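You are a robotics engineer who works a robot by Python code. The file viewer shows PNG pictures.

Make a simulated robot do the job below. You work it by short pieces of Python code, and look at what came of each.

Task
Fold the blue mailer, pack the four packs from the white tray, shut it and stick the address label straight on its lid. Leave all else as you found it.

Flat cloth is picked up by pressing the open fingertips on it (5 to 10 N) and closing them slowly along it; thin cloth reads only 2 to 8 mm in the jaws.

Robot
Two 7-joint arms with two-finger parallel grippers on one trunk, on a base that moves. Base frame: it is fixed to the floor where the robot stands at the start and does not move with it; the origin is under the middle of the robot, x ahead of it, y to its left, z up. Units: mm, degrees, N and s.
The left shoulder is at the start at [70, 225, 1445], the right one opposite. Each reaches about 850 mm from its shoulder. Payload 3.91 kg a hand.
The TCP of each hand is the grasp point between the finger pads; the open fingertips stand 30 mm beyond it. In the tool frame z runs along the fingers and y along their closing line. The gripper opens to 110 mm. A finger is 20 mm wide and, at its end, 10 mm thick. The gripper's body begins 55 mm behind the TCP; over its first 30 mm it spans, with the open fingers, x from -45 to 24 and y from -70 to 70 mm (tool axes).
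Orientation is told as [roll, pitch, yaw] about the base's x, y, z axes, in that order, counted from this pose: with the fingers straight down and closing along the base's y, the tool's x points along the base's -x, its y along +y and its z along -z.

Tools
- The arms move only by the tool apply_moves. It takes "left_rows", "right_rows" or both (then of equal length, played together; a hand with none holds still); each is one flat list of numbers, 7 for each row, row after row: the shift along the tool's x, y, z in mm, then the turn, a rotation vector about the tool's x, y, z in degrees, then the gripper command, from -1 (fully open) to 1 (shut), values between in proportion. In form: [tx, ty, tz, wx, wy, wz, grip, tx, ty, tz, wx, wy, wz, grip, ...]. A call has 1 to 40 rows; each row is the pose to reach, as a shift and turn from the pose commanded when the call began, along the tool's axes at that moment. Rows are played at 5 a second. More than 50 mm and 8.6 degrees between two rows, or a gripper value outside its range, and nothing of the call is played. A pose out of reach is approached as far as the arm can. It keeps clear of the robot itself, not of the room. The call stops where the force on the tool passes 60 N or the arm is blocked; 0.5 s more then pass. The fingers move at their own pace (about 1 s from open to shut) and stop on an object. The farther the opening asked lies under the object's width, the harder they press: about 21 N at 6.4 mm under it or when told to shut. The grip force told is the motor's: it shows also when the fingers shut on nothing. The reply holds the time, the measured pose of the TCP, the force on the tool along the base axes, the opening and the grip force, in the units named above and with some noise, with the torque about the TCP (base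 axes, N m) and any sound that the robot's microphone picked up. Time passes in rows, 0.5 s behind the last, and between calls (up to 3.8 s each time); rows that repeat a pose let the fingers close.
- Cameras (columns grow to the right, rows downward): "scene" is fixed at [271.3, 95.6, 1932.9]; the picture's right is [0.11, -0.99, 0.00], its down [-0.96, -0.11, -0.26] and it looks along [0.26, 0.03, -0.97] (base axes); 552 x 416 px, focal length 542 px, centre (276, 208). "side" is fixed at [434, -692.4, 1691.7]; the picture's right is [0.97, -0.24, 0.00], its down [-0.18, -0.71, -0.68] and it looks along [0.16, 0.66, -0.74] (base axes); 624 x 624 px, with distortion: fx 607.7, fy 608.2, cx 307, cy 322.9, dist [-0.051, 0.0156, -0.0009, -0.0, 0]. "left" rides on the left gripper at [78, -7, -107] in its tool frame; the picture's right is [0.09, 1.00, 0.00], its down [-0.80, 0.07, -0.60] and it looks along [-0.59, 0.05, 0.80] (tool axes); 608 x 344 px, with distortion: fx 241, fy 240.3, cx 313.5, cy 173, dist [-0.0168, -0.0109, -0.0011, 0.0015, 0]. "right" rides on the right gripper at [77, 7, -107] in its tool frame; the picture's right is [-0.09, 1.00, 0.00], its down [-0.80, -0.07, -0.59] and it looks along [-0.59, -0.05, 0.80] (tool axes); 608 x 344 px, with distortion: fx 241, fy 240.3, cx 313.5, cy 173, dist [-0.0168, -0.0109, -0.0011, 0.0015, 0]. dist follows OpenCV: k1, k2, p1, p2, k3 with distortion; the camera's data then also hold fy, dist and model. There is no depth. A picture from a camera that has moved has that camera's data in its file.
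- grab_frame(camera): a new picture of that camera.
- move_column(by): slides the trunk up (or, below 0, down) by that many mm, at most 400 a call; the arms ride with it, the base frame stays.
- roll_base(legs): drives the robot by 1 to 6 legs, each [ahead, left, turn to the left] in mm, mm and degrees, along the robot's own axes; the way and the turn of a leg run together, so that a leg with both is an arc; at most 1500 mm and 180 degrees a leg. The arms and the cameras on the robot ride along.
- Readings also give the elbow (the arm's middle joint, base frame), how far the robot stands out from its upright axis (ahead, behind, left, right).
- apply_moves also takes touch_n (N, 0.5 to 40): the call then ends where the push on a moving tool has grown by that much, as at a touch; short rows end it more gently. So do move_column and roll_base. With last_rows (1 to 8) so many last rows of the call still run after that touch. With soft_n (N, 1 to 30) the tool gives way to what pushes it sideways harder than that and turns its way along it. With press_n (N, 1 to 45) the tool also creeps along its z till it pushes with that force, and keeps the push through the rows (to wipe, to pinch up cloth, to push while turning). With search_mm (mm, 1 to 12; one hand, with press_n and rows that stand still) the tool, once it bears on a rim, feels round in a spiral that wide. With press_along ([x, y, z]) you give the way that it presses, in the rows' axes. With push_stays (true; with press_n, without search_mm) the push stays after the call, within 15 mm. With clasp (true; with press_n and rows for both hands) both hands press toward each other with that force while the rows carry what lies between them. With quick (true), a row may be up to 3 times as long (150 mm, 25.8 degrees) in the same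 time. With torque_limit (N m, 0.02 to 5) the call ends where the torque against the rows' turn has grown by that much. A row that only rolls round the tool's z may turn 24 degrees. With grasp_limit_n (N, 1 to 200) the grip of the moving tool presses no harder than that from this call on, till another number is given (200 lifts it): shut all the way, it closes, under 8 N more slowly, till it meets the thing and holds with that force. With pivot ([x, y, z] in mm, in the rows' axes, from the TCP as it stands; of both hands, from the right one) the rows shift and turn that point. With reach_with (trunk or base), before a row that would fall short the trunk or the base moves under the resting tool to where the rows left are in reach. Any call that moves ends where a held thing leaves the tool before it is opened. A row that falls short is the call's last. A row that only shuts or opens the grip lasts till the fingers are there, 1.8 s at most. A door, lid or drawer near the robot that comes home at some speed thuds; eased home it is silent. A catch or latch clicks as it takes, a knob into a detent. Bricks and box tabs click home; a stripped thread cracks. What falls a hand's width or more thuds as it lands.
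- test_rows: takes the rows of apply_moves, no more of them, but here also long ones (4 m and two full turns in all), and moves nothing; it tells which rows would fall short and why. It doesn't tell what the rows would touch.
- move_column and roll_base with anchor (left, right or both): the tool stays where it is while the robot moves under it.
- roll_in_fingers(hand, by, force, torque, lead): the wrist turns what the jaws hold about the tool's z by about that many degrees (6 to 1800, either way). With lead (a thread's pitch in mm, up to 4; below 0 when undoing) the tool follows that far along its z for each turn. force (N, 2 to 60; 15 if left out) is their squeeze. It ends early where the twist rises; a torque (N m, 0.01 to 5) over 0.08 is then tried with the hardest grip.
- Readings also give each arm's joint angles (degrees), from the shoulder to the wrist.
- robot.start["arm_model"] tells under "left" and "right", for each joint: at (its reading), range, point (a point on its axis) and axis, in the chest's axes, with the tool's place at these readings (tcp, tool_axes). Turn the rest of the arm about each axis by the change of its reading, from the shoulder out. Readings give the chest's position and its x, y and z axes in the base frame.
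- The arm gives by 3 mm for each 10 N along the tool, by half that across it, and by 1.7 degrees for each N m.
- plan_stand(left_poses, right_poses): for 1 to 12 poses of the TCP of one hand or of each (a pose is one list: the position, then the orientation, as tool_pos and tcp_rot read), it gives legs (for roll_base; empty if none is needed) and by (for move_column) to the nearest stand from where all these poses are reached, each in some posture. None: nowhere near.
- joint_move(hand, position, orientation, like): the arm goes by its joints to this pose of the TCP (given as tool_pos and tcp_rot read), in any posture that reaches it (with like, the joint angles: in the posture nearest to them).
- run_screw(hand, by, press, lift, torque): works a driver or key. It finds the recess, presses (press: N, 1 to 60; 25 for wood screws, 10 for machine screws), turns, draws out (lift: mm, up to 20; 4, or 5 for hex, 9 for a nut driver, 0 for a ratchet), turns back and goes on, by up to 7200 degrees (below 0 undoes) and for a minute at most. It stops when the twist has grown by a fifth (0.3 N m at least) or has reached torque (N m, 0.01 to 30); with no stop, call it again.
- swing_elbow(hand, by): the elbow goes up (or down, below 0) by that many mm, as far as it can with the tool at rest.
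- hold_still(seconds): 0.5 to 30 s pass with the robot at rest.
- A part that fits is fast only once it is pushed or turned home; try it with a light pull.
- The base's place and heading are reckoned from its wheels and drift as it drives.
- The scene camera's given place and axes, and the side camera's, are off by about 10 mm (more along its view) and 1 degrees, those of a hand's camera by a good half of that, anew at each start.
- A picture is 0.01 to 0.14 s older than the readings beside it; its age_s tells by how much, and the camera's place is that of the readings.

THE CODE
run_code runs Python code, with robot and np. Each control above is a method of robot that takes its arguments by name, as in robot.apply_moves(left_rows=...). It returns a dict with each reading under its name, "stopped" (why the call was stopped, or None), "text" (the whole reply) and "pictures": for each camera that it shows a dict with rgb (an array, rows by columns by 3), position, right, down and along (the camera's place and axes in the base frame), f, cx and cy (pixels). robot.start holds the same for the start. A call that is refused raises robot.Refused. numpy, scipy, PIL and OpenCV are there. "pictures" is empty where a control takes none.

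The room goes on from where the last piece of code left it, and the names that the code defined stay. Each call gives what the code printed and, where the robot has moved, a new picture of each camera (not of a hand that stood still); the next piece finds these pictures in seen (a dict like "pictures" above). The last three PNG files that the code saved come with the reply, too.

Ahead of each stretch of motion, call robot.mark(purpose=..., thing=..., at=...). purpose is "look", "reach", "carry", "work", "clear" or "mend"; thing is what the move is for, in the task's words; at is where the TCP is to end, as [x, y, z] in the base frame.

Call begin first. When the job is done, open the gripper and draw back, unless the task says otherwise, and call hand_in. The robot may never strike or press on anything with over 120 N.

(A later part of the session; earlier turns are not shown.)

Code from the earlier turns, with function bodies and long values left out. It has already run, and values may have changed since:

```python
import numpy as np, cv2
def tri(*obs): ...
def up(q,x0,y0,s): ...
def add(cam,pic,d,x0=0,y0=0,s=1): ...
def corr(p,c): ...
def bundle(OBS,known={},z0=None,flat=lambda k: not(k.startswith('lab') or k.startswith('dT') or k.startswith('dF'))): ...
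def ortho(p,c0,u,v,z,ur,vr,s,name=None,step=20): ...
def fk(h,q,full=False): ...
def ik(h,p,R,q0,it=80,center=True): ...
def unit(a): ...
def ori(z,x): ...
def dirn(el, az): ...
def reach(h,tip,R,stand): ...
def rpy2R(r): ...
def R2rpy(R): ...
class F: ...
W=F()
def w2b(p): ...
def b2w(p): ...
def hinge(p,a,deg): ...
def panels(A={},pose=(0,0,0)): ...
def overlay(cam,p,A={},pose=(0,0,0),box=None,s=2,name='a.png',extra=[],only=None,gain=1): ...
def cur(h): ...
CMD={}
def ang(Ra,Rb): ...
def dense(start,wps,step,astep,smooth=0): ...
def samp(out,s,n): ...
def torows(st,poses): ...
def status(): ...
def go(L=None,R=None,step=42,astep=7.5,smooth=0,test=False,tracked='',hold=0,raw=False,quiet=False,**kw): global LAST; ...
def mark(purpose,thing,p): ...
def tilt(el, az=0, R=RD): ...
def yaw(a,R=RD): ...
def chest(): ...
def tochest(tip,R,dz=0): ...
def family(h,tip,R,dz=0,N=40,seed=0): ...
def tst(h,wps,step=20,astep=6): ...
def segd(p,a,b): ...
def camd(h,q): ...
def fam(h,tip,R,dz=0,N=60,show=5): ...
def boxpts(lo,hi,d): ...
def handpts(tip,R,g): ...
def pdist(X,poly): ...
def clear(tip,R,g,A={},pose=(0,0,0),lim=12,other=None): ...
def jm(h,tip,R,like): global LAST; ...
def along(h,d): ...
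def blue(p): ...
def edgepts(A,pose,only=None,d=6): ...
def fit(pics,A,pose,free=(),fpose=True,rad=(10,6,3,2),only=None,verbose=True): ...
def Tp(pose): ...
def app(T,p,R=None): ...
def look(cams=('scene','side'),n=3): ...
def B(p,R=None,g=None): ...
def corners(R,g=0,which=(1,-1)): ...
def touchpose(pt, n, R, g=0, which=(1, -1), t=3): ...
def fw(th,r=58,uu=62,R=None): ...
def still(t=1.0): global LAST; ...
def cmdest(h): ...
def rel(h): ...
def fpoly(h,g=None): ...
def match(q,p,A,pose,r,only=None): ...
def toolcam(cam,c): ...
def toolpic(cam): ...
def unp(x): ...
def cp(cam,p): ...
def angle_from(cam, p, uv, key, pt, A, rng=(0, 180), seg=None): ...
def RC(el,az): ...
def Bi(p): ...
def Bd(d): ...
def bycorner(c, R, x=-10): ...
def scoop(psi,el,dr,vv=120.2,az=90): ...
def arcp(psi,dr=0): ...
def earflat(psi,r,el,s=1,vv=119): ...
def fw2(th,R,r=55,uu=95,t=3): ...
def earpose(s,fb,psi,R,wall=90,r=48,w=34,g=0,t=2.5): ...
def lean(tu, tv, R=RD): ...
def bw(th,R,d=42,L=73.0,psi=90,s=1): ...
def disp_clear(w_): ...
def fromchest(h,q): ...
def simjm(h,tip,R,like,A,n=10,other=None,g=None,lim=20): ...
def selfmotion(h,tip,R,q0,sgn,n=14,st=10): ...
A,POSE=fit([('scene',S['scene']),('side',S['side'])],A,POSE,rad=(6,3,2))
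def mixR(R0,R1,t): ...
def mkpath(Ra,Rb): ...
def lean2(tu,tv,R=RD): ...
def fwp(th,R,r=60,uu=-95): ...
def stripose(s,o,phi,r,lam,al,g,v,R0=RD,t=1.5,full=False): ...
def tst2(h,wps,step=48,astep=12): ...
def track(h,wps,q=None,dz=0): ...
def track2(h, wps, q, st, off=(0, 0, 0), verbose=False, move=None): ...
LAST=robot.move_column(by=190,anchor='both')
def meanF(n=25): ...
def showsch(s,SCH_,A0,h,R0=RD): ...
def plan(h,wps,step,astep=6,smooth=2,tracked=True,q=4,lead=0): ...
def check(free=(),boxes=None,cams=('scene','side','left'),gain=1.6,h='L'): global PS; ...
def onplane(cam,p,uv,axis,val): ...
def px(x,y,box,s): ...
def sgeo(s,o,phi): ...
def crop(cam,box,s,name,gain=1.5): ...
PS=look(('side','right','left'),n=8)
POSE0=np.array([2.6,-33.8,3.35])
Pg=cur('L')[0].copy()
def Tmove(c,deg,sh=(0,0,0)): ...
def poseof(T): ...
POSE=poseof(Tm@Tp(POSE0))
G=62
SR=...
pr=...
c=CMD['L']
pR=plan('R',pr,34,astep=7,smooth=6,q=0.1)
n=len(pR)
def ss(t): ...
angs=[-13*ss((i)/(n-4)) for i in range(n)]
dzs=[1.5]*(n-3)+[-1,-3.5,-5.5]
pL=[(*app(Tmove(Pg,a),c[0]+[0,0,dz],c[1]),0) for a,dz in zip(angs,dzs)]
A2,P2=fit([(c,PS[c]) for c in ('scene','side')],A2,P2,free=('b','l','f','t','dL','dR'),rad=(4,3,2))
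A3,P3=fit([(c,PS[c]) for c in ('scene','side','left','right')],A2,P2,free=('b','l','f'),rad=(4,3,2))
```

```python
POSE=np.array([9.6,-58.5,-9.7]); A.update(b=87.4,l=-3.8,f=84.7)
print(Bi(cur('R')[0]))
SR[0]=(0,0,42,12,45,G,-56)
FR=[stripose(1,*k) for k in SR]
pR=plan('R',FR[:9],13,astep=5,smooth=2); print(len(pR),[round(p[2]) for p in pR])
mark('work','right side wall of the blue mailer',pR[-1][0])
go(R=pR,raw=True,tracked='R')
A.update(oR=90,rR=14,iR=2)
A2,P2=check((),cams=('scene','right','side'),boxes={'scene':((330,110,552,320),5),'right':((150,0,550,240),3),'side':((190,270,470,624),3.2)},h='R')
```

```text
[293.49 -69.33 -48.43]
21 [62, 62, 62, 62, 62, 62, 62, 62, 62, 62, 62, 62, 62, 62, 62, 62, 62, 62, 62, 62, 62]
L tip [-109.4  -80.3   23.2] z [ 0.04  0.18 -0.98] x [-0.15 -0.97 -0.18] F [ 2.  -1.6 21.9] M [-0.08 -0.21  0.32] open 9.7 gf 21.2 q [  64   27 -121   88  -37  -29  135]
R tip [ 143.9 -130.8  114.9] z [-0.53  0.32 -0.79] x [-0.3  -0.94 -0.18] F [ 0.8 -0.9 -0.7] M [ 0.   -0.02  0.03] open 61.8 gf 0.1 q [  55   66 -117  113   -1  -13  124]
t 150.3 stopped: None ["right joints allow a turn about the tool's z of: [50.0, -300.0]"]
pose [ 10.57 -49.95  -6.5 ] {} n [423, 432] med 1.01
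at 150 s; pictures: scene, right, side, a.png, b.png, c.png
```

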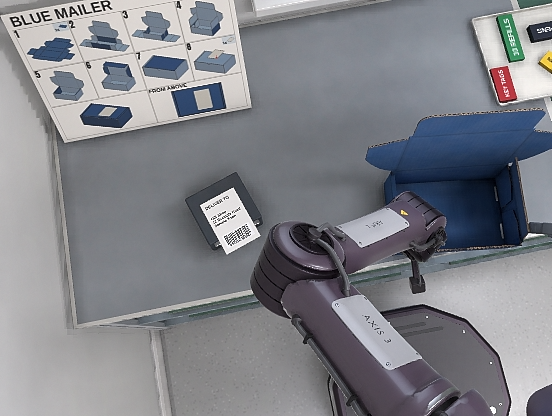

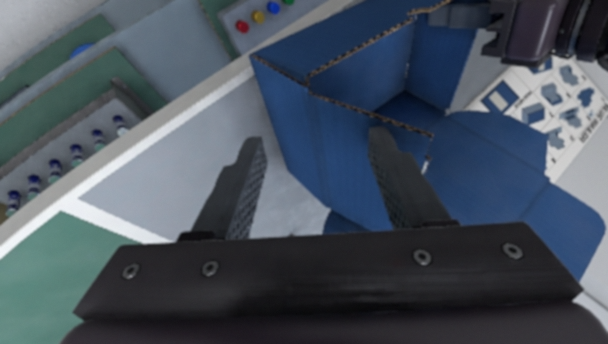

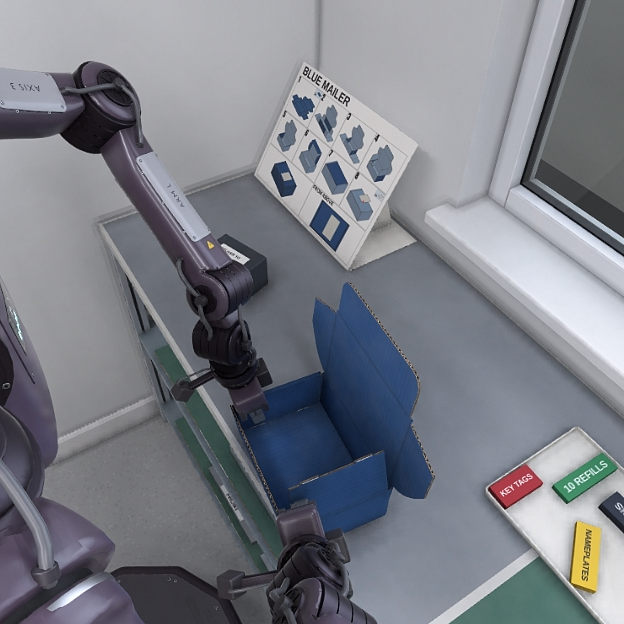

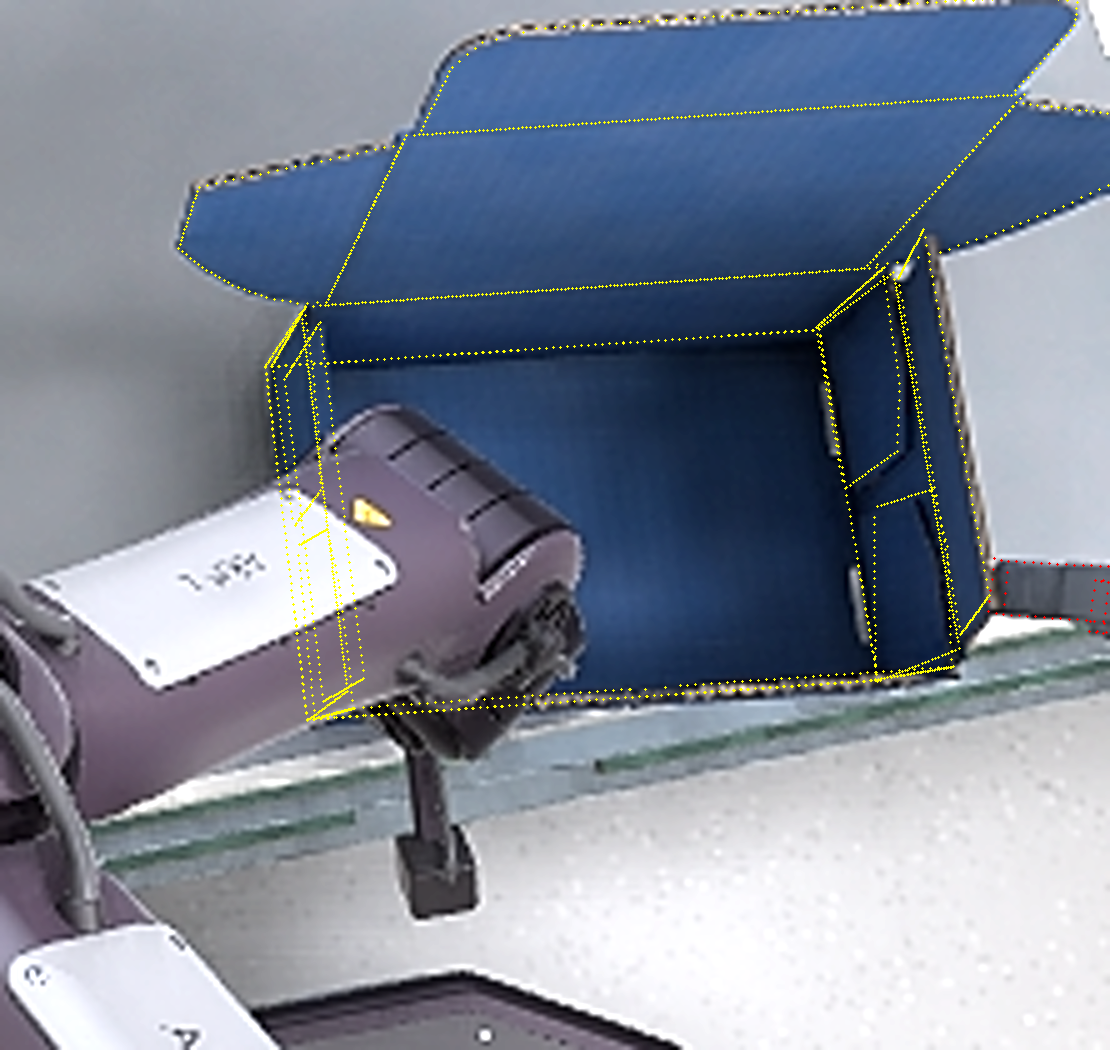

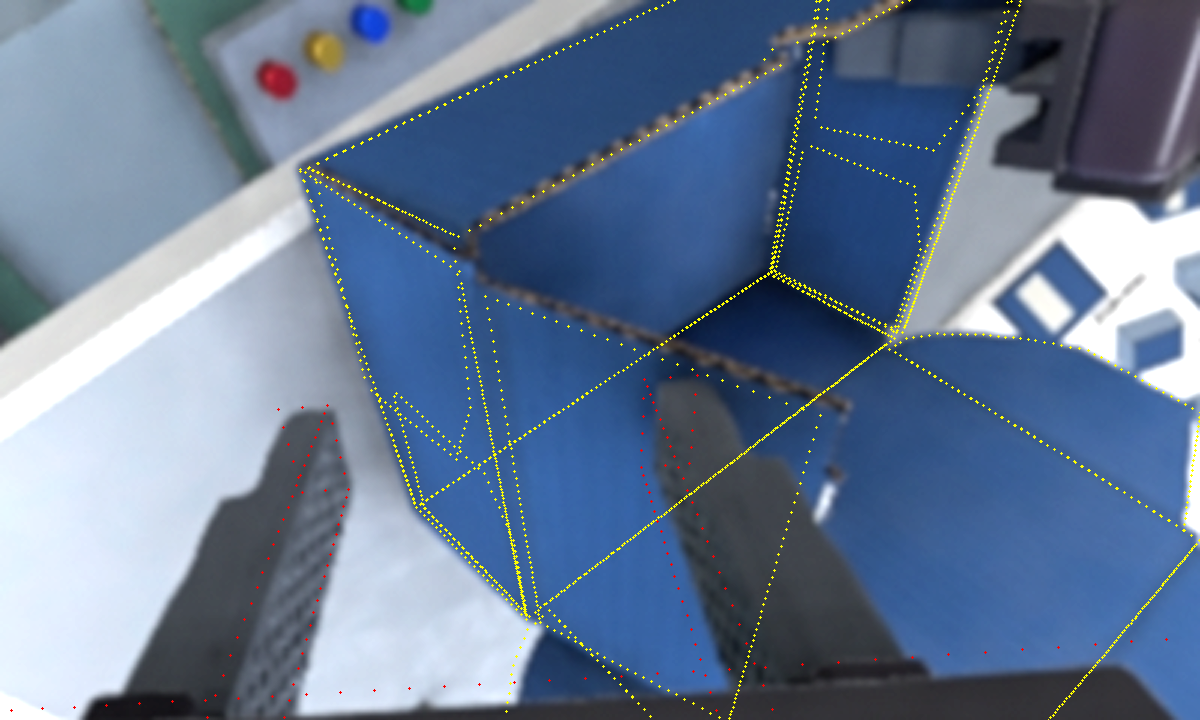

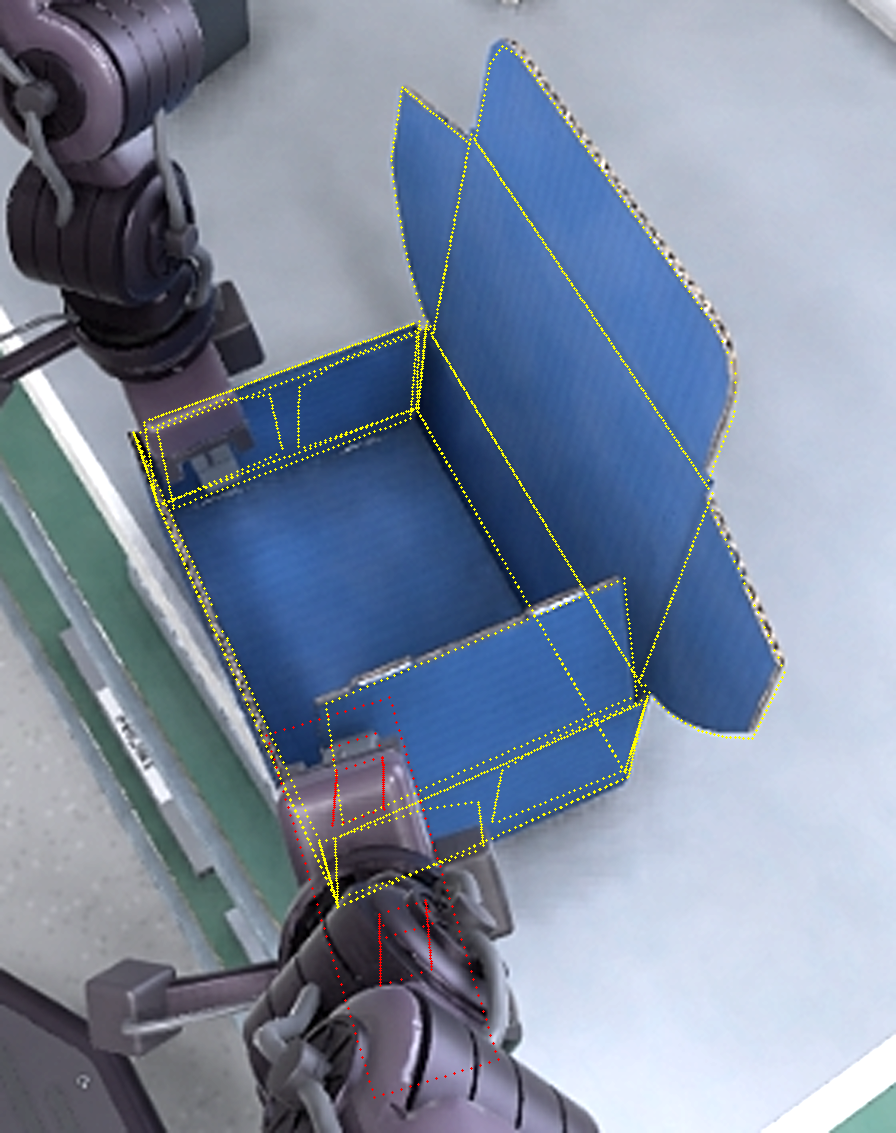

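```python
A2,P2=fit([(c,PS[c]) for c in ('scene','side','left','right')],A,P2,free=('b','l','f','rR'),rad=(4,3,2))
A3,P3=fit([(c,PS[c]) for c in ('right',)],A2,P2,free=('rR',),rad=(4,3,2))
POSE=np.array(P2); pR_,RR=cur('R'); print('A finger',Bi(pR_+36*RR[:,1]))
for n,xy,v in (('hinge',(303,168),-77.5),('top outer',(472,255),-77.5),('crease i',(480,282),-73),('end',(850,405),-70.3)):
    print(n,onplane('right',PS['right'],px(*xy,(150,0),3),1,v))
print('floor',onplane('right',PS['right'],px(303,168,(150,0),3),2,-1.5),onplane('right',PS['right'],px(417,508,(150,0),3),2,-1.5))
```

```text
pose [ 11.03 -53.1   -6.37] {'b': 84.3, 'l': -0.2, 'f': 87.0, 'rR': 14.8} n [420, 393, 231, 376] med 0.84
pose [ 11.57 -52.34  -6.42] {'rR': 18.2} n [374] med 0.63
A finger [111.77 -60.6  136.21]
hinge [120.69 -77.5    6.14]
top outer [115.98 -77.5   79.96]
crease i [117.47 -73.    83.81]
end [ 94.09 -70.3  161.98]
floor [117.95 -74.14  -1.5 ] [119.13  82.45  -1.5 ]
at 150 s; pictures: none, as the robot has not moved
```

```python
POSE=np.array([11.0,-52.0,-6.4]); A.update(b=86,l=-2,f=85.5)
S2=[(90,30,53,37,12,G,-60),(90,44,52,37,10,G,-59),(90,58,51,36,8,G,-57),(90,72,50,31,6,G,-55),(90,86,49,27,5,G,-54)]
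S3=[(90,98,49,21,4,58,-54),(90,110,49,16,4,54,-54),(90,123,49,11,4,50,-54),(90,137,49,7,4,42,-54),(90,150,49,4,4,33,-54),(90,163,49,2,4,24,-54),(90,172,49,1,4,17,-54),(90,180,49,0,4,9,-54)]
F2=showsch(1,S2+S3,{**A,'efR':90},'R'); print(tst2('R',F2))
pR=plan('R',F2[:5],8,astep=4); print(len(pR))
mark('work','right inner side wall of the blue mailer',pR[-1][0])
go(R=pR,raw=True,tracked='R')
A.update(rR=78,iR=6)
A2,P2=check((),cams=('scene','right','left'),boxes={'scene':((330,110,552,320),5),'right':((180,20,480,240),4),'left':((0,40,400,240),3)},h='R')
```

```text
(90, 30, 53, 37, 12, 62, -60) [124. -60. 112.] Bgap 99 hB -1 rc 57 {'hands': 139.0} 486
(90, 44, 52, 37, 10, 62, -59) [112. -59. 103.] Bgap 19.2 hB 78 rc 57 {'hands': 126.0} 473
(90, 58, 51, 36, 8, 62, -57) [103. -57.  92.] Bgap 4.8 hB 73 rc 46 {'fm-efR': 8.8, 'hands': 117.0} 462
(90, 72, 50, 31, 6, 62, -55) [ 99. -55.  82.] Bgap 2.6 hB 65 rc 45 {'fm-efR': 6.6, 'hands': 111.0} 455
(90, 86, 49, 27, 5, 62, -54) [ 97. -54.  72.] Bgap 2.4 hB 57 rc 45 {'fm-efR': 6.4, 'hands': 110.0} 451
(90, 98, 49, 21, 4, 58, -54) [ 96. -54.  65.] Bgap 0.9 hB 54 rc 45 {'fm-efR': 4.9, 'hands': 109.0} 450
(90, 110, 49, 16, 4, 54, -54) [ 97. -54.  58.] Bgap 0.3 hB 50 rc 45 {'fm-efR': 4.3, 'hands': 101.0} 451
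(90, 123, 49, 11, 4, 50, -54) [ 99. -54.  51.] Bgap 1.3 hB 46 rc 46 {'fm-efR': 5.3, 'hands': 94.0} 443
(90, 137, 49, 7, 4, 42, -54) [102. -54.  44.] Bgap 0.3 hB 41 rc 47 {'fm-efR': 4.3, 'hands': 90.0} 437
(90, 150, 49, 4, 4, 33, -54) [105. -54.  38.] Bgap -0.6 hB 36 rc 47 {'fm-efR': 3.4, 'hands': 88.0} 434
(90, 163, 49, 2, 4, 24, -54) [110. -54.  33.] Bgap -0.1 hB 32 rc 48 {'fm-efR': 3.9, 'hands': 90.0} 435
(90, 172, 49, 1, 4, 17, -54) [114. -54.  31.] Bgap 0.2 hB 30 rc 49 {'fm-efR': 4.2, 'hands': 92.0} 437
(90, 180, 49, 0, 4, 9, -54) [116. -54.  30.] Bgap -1.0 hB 79 rc 48 {'fp-efR': 6.0, 'fm-efR': 3.0, 'hands': 94.0} 438
every row is in reach
8
L tip [-109.3  -80.4   22.3] z [ 0.03  0.18 -0.98] x [-0.15 -0.97 -0.18] F [ 5.  -1.1 20.7] M [0.08 0.17 0.41] open 9.4 gf 20.8 q [  64   27 -120   87  -38  -29  136]
R tip [ 105.8 -121.9   72.4] z [-0.43  0.12 -0.89] x [-0.15 -0.99 -0.06] F [-0.2 -2.1  2.8] M [-0.01  0.14  0.07] open 62.0 gf 0.5 q [  60   49 -115  102  -20  -14  135]
t 152.3 stopped: None ["right joints allow a turn about the tool's z of: [40.0, -320.0]"]
pose [ 12.77 -53.15  -7.59] {} n [446, 433] med 0.96
at 152 s; pictures: scene, right, side, a.png, b.png, c.png
```

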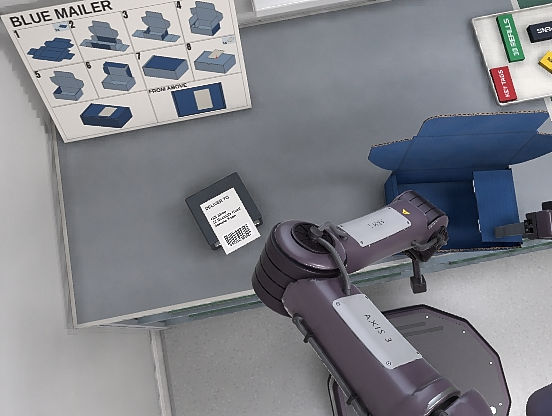

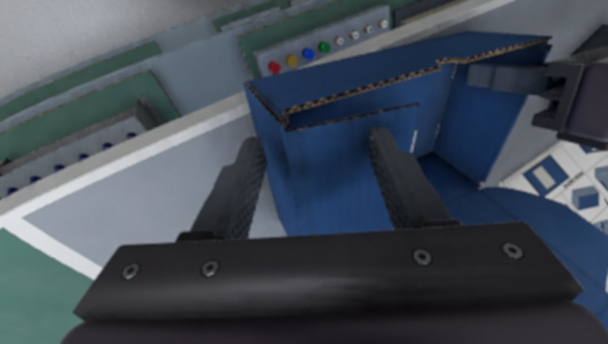

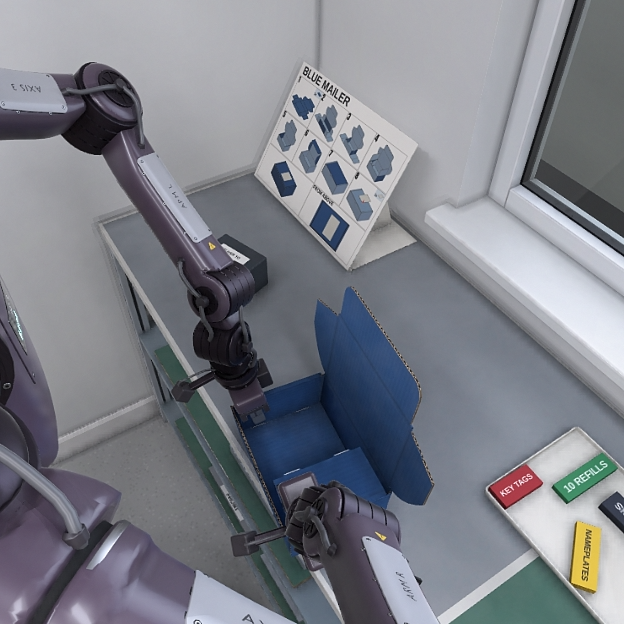

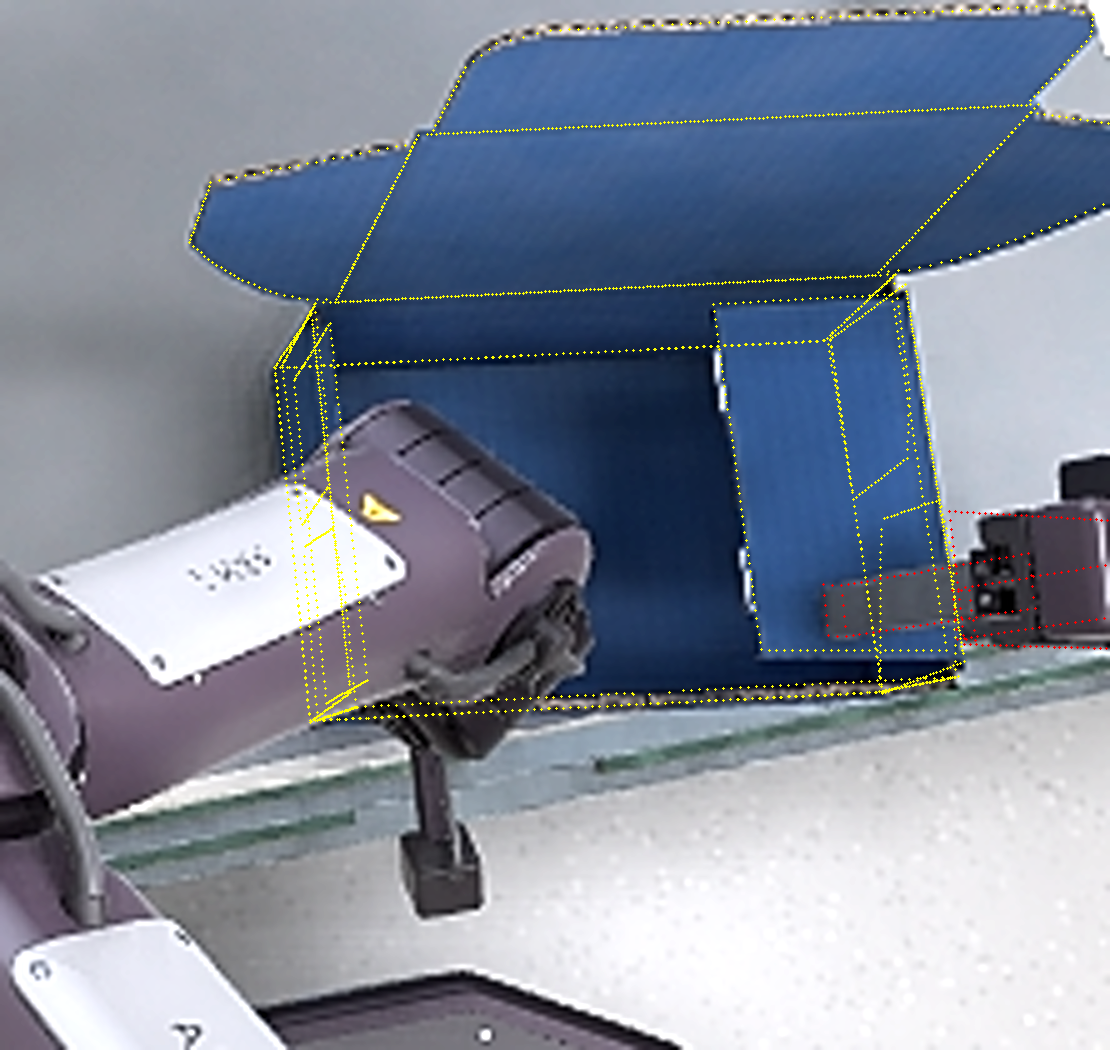

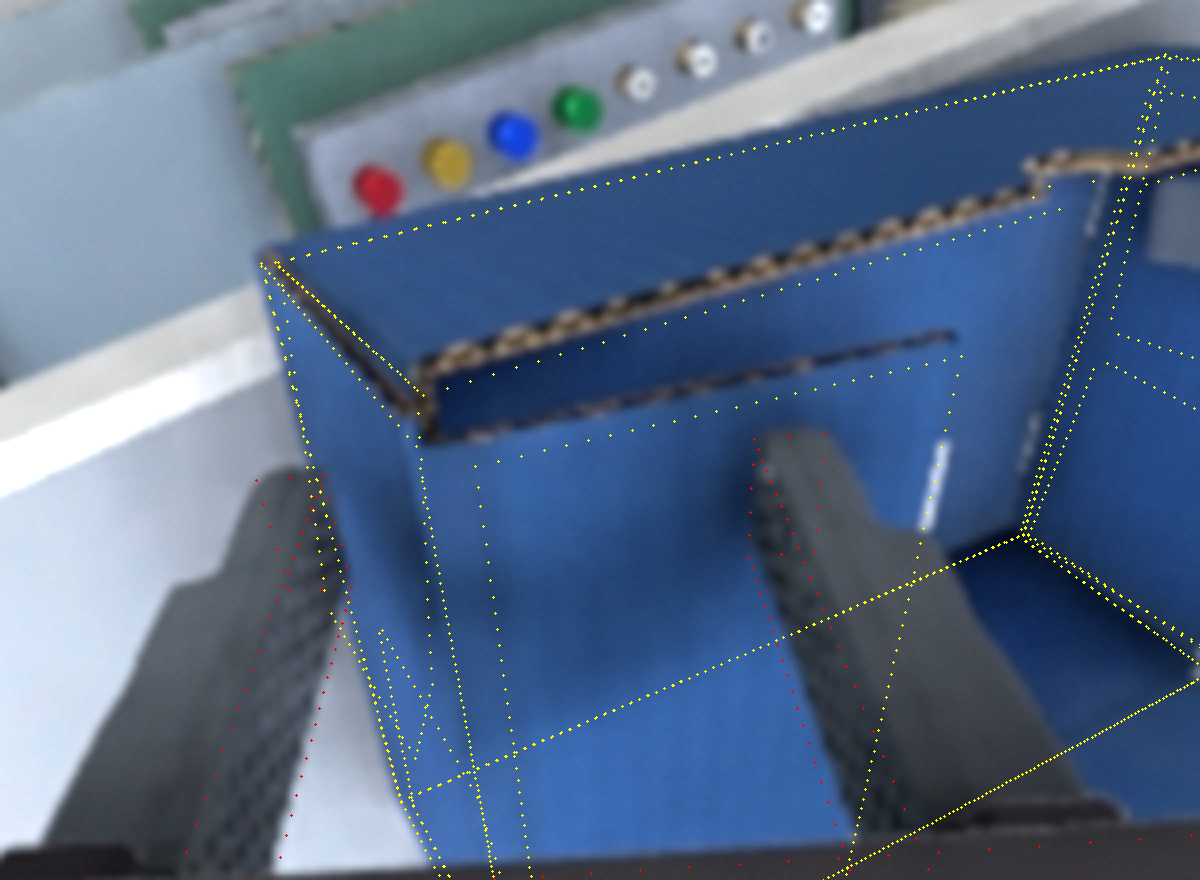

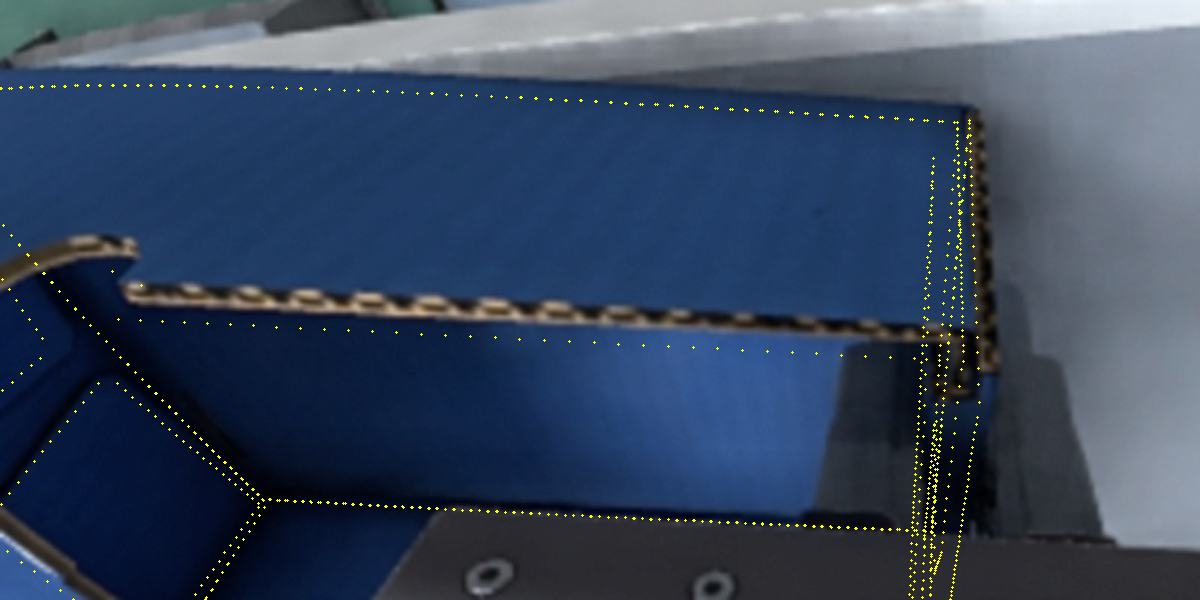

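```python
A2,P2=fit([(c,PS[c]) for c in ('scene','side','left','right')],A,P2,free=('b','l','f','rR'),rad=(4,3,2))
A3,P3=fit([(c,PS[c]) for c in ('right',)],A2,P2,free=('rR','f'),rad=(4,3,2))
POSE=(np.array(P2)+np.array(P3))/2; pR_,RR=cur('R'); vA=Bi(pR_+36*RR[:,1])[1]; print('A inner',Bi(pR_+31*RR[:,1]),'B inner',Bi(pR_-31*RR[:,1]))
S3=[(90,98,48,21,4,58,vA),(90,110,48,16,4,54,vA),(90,123,48,11,4,50,vA),(90,137,48,7,4,42,vA),(90,150,48,4,4,34,vA),(90,163,48,2,4,24,vA),(90,172,47,1,4,16,vA),(90,180,46,0,4,9,vA)]
F3=showsch(1,S3,{**A,'efR':90},'R')
pR=plan('R',F3,5.5,astep=3.5,lead=1); e=pR[-1]; pR=pR[:-2]+[(pR[-2][0],pR[-2][1],0)]+[(e[0],e[1],0)]*3; print([round(p[2]) for p in pR])
mark('work','right inner side wall of the blue mailer',pR[-1][0])
go(R=pR,raw=True,tracked='R',touch_n=30)
PS=look(('side','left','right'),n=6); crop('left',(0,100,200,260),5.5,'a.png',2.2); crop('right',(240,50,400,230),5.5,'b.png',2.0);
```

```text
pose [ 13.02 -56.81  -7.54] {'b': 84.1, 'l': -0.2, 'f': 87.2, 'rR': 79.1} n [415, 349, 252, 392] med 0.91
pose [ 13.4  -56.57  -7.57] {'rR': 78.1, 'f': 86.7} n [399] med 0.66
A inner [ 72.59 -52.86  86.2 ] B inner [128.14 -52.02  58.69]
(90, 98, 48, 21, 4, 58, np.float64(-52.92840416129943)) [ 97. -53.  65.] Bgap 1.9 hB 54 rc 44 {'fm-efR': 5.9, 'hands': 111.0} 453
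(90, 110, 48, 16, 4, 54, np.float64(-52.92840416129943)) [ 97. -53.  58.] Bgap 1.2 hB 50 rc 44 {'fm-efR': 5.2, 'hands': 102.0} 454
(90, 123, 48, 11, 4, 50, np.float64(-52.92840416129943)) [100. -53.  52.] Bgap 2.1 hB 46 rc 45 {'fm-efR': 6.1, 'hands': 96.0} 446
(90, 137, 48, 7, 4, 42, np.float64(-52.92840416129943)) [102. -53.  45.] Bgap 1.0 hB 42 rc 46 {'fm-efR': 5.0, 'hands': 91.0} 440
(90, 150, 48, 4, 4, 34, np.float64(-52.92840416129943)) [106. -53.  39.] Bgap 0.9 hB 37 rc 46 {'fm-efR': 4.9, 'hands': 90.0} 438
(90, 163, 48, 2, 4, 24, np.float64(-52.92840416129943)) [110. -53.  34.] Bgap 0.2 hB 33 rc 47 {'fm-efR': 4.2, 'hands': 92.0} 438
(90, 172, 47, 1, 4, 16, np.float64(-52.92840416129943)) [113. -53.  33.] Bgap -0.5 hB 32 rc 47 {'fp-efR': 11.8, 'fm-efR': 3.5, 'hands': 93.0} 439
(90, 180, 46, 0, 4, 9, np.float64(-52.92840416129943)) [116. -53.  33.] Bgap -1.0 hB 79 rc 45 {'fp-efR': 6.0, 'fm-efR': 3.0, 'hands': 95.0} 441
[58, 58, 52, 52, 44, 38, 31, 21, 0, 0, 0, 0]
L tip [-109.3  -80.3   22.2] z [ 0.03  0.18 -0.98] x [-0.15 -0.97 -0.18] F [ 5.4 -0.3 21.2] M [-0.04  0.15  0.25] open 9.3 gf 21.0 q [  63   27 -120   87  -38  -29  136]
R tip [ 119.1 -129.4   38.3] z [-0.01  0.05 -1.  ] x [-0.14 -0.99 -0.05] F [-9.1  1.9 13.9] M [-0.17  0.72 -0.21] open 18.5 gf 21.5 q [  60   30 -114   93  -48  -29  155]
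t 154.9 stopped: None ['left_mean force: [1.34, -5.65, 20.94]', 'right_mean force: [-1.36, 8.41, 13.91]', "right joints allow a turn about the tool's z of: [190.0, -350.0]"]
at 155 s; pictures: scene, right, side, a.png, b.png
```

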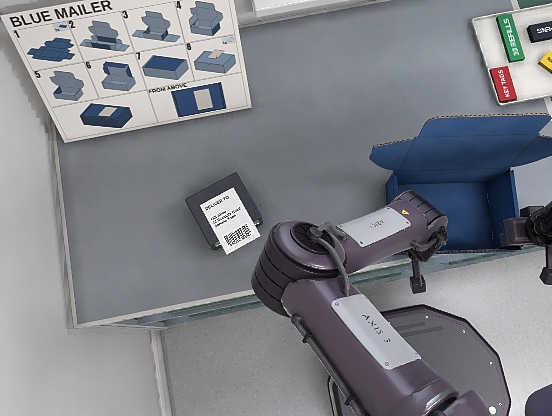

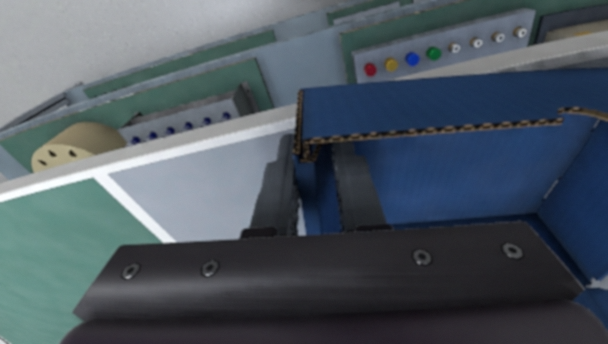

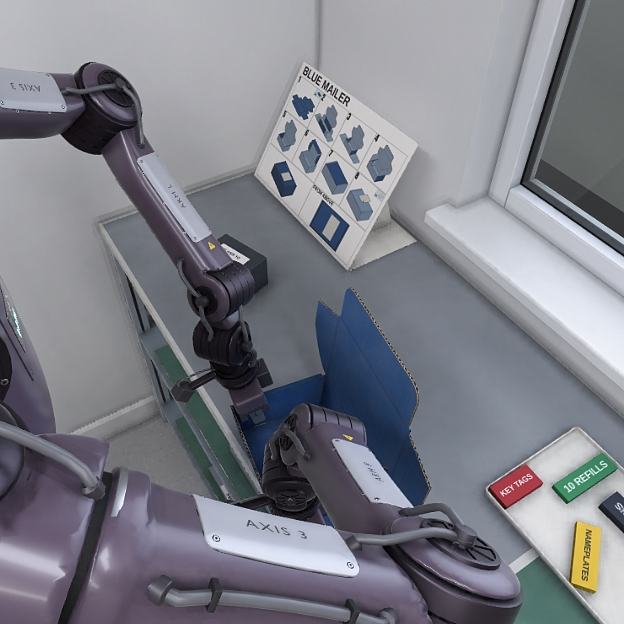

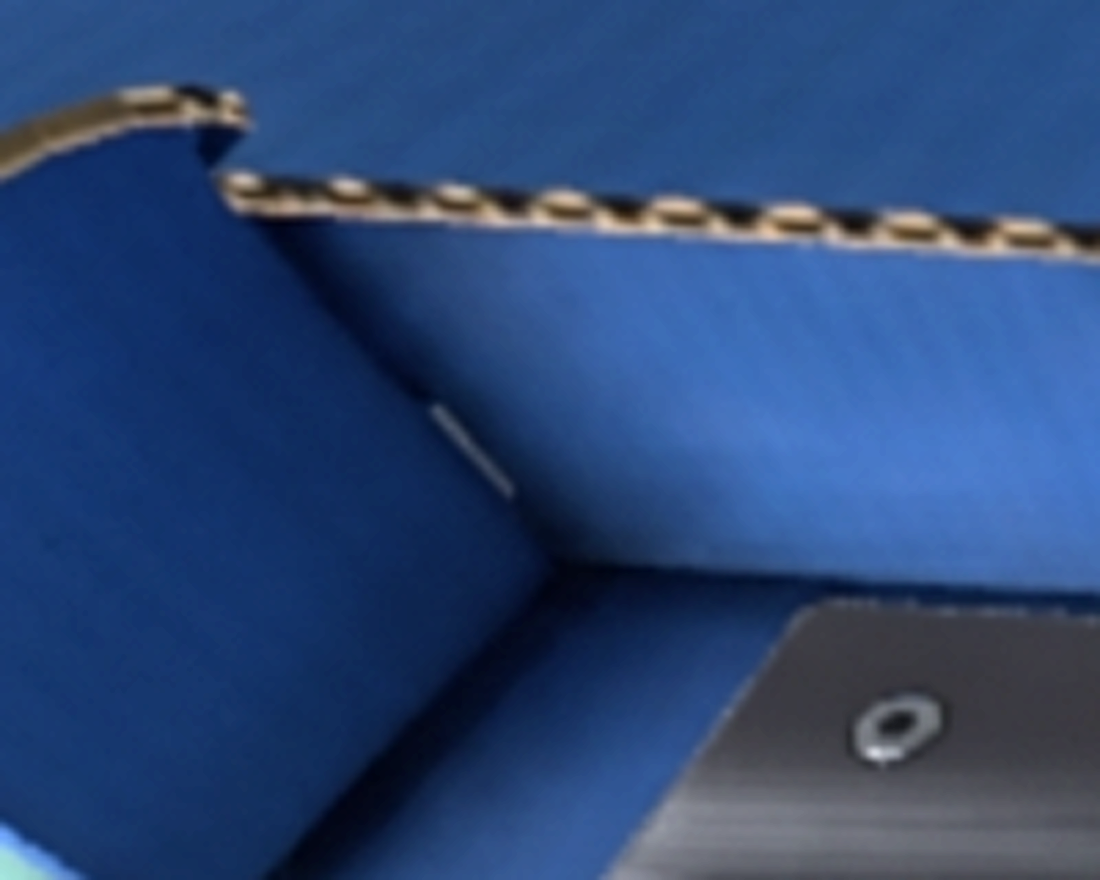

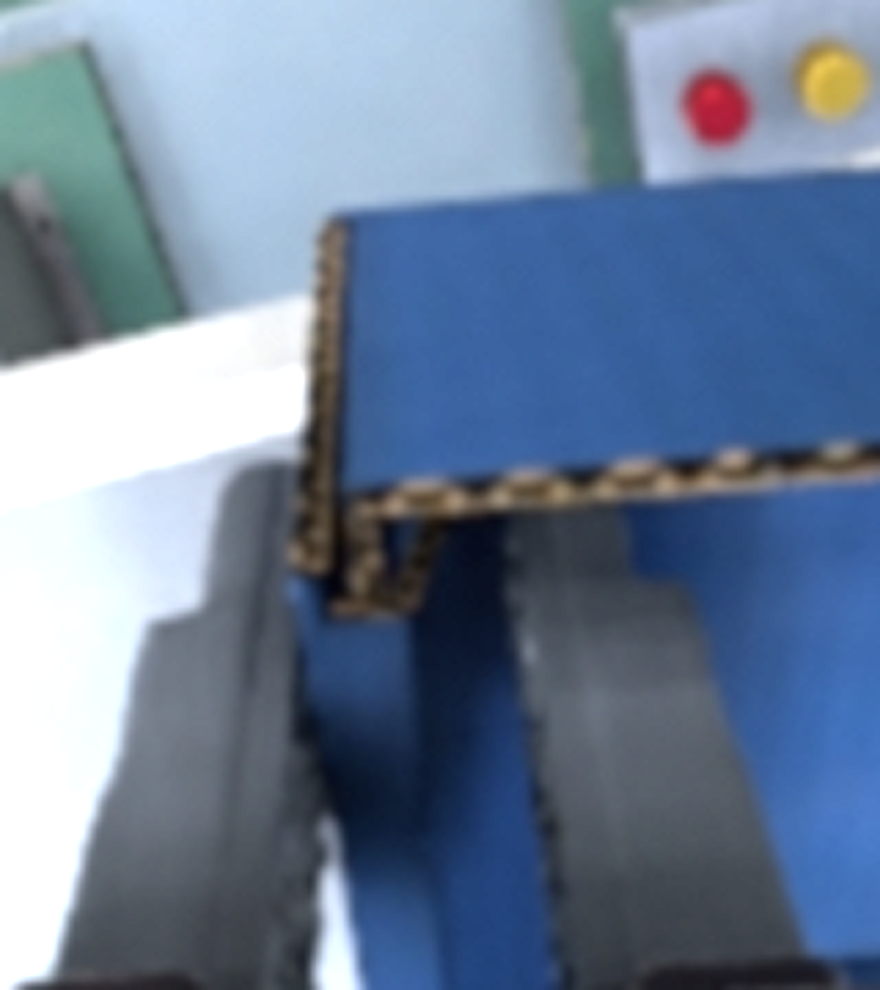

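```python
c=CMD['R']
go(R=[(c[0]+[0,0,d],c[1],0) for d in (2.5,4.5,6)],raw=True,tracked='R',hold=3)
PS=look(('side','left','right'),n=6); crop('left',(0,100,200,260),5.5,'a.png',2.2); crop('right',(240,50,400,230),5.5,'b.png',2.0);
```

```text
L tip [-109.2  -80.4   22.2] z [ 0.03  0.18 -0.98] x [-0.15 -0.97 -0.18] F [ 4.2 -0.9 20.6] M [-0.02  0.09  0.19] open 9.3 gf 21.0 q [  64   27 -121   87  -38  -29  135]
R tip [ 120.7 -129.2   38.9] z [-0.    0.05 -1.  ] x [-0.14 -0.99 -0.05] F [-8.2  1.8  0.7] M [-0.04  0.71 -0.22] open 14.0 gf 20.4 q [  60   30 -113   93  -50  -30  156]
t 156.2 stopped: None ['left_mean force: [0.29, -5.21, 20.74]', 'right_mean force: [-0.45, 8.98, 1.29]', "right joints allow a turn about the tool's z of: [190.0, -350.0]"]
at 157 s; pictures: scene, right, side, a.png, b.png
```

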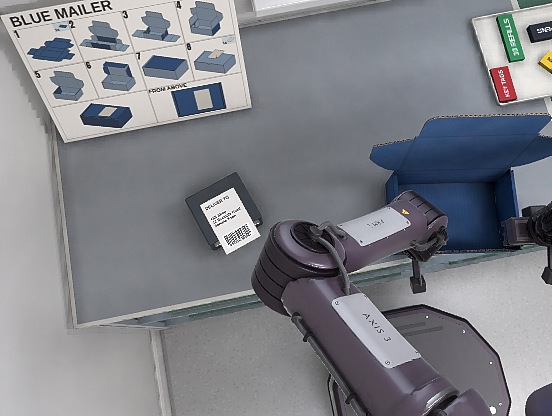

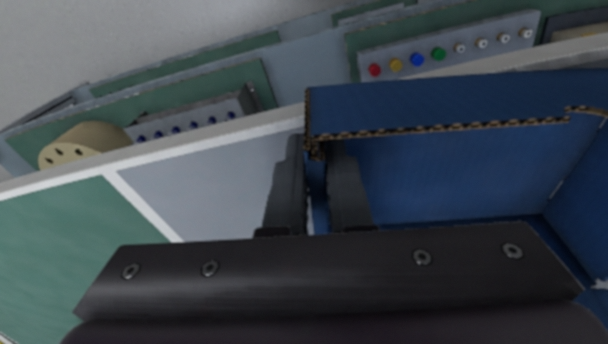

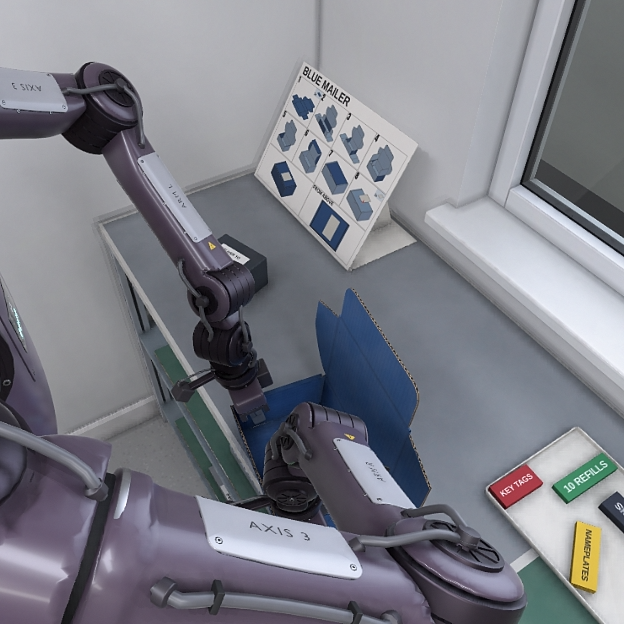

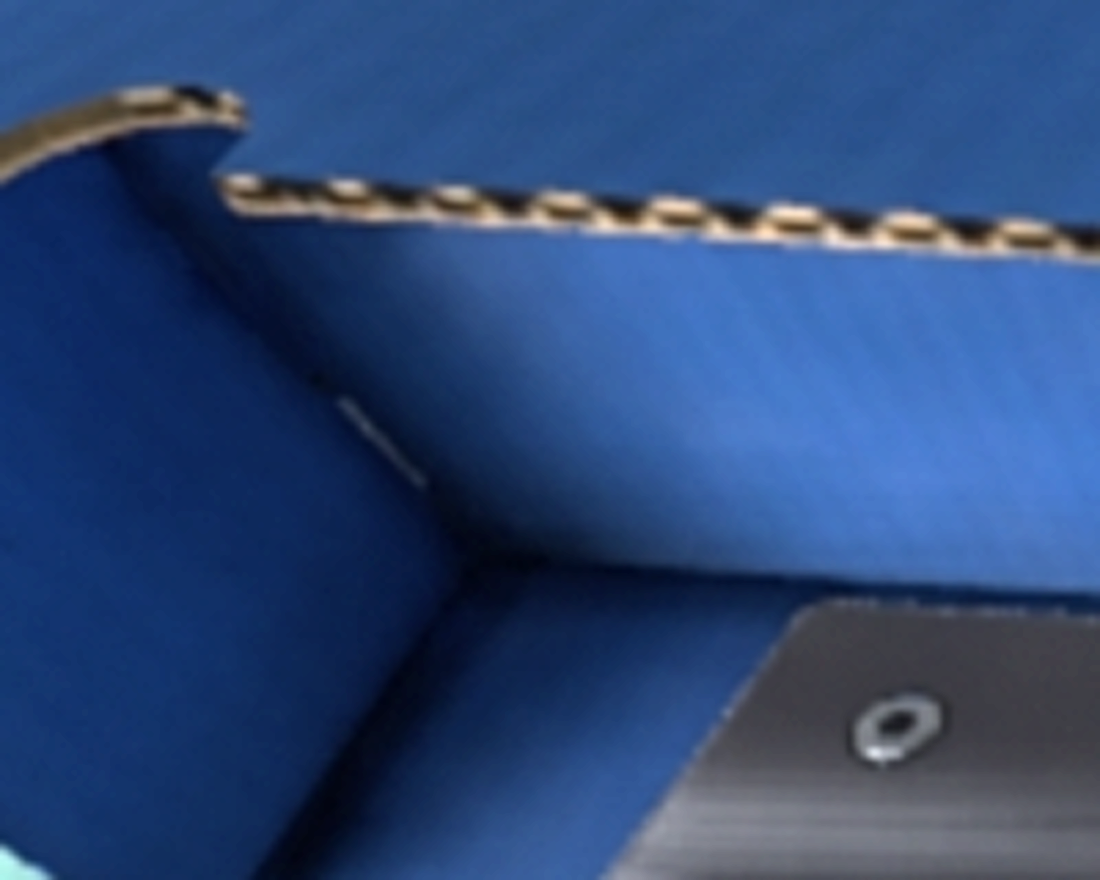

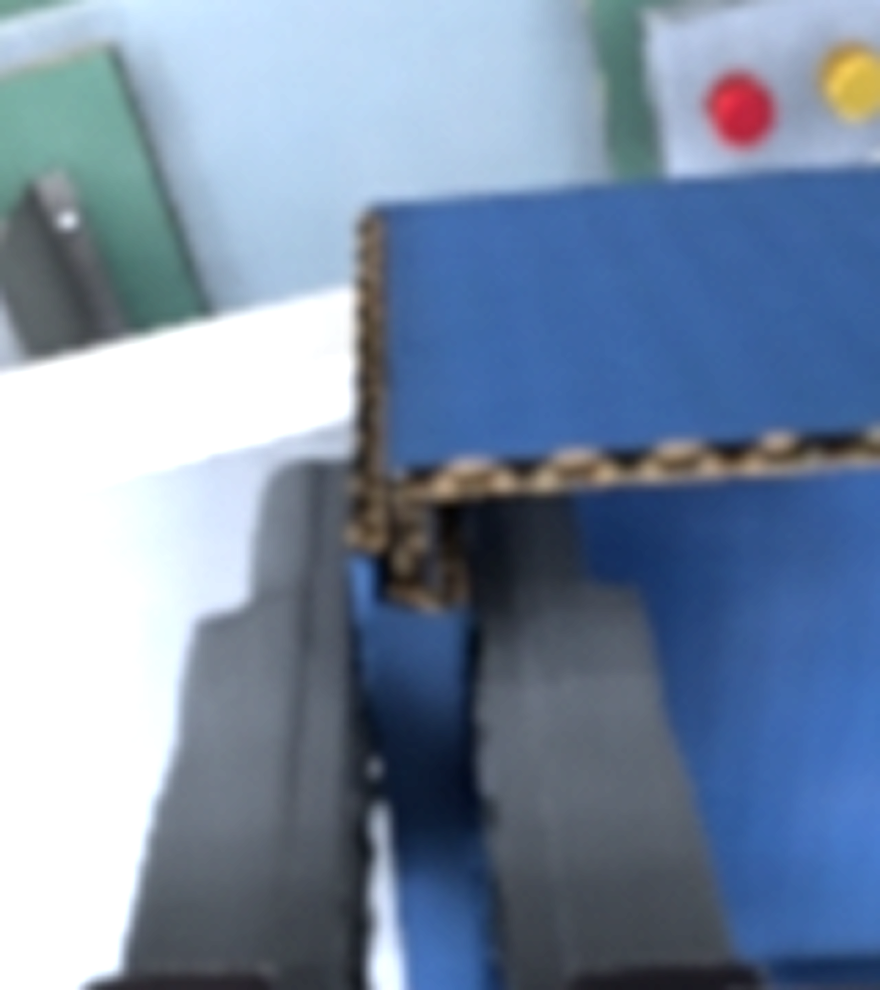

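```python
still(0.5); status()
if LAST['right_opening']<10.5:
    c=CMD['R']; fx=(W.R.T@np.array(LAST['right_mean force']))[0]; du=np.clip(fx*0.28,-3,0)
    go(R=[(c[0]+Bd([du,0,0])+[0,0,-d],c[1],0) for d in (1.5,5,8.5,12,15,17)],raw=True,tracked='R',hold=4)
PS=look(('side','left','right'),n=6); crop('left',(0,100,200,260),5.5,'a.png',2.2); crop('right',(240,50,400,230),5.5,'b.png',2.0);
```

```text
{'L': array([ 5.  , -1.06, 21.43]), 'R': array([-5.79,  1.71,  2.84])} []
L tip [-109.   -80.4   22.2] z [ 0.03  0.18 -0.98] x [-0.16 -0.97 -0.18] F [ 4.5 -0.  22.1] M [-0.06  0.13  0.19] open 9.3 gf 20.7 q [  64   27 -121   87  -38  -29  135]
R tip [ 121.2 -129.8   39.3] z [ 0.    0.05 -1.  ] x [-0.14 -0.99 -0.05] F [-6.9  1.7  2.6] M [-0.01  0.48 -0.28] open 9.5 gf 21.4 q [  60   30 -113   93  -50  -30  156]
t 157.3 stopped: None ['left_mean force: [0.36, -5.1, 21.43]', 'right_mean force: [0.04, 6.04, 2.84]']
L tip [-109.1  -80.4   22.1] z [ 0.03  0.18 -0.98] x [-0.15 -0.97 -0.18] F [ 5.3 -0.4 20.3] M [-0.07  0.08  0.18] open 9.3 gf 20.8 q [  63   27 -120   87  -38  -29  135]
R tip [ 121.5 -128.8   30.8] z [ 0.01  0.05 -1.  ] x [-0.14 -0.99 -0.06] F [-1.8 -2.6 27.2] M [ 0.05  0.06 -0.24] open 8.9 gf 21.2 q [  59   29 -113   90  -50  -30  155]
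t 159.3 stopped: None ['left_mean force: [1.31, -4.47, 20.01]', 'right_mean force: [-2.36, 0.78, 26.89]', "right joints allow a turn about the tool's z of: [190.0, -350.0]", 'heard: click, click']
at 159 s; pictures: scene, right, side, a.png, b.png
```

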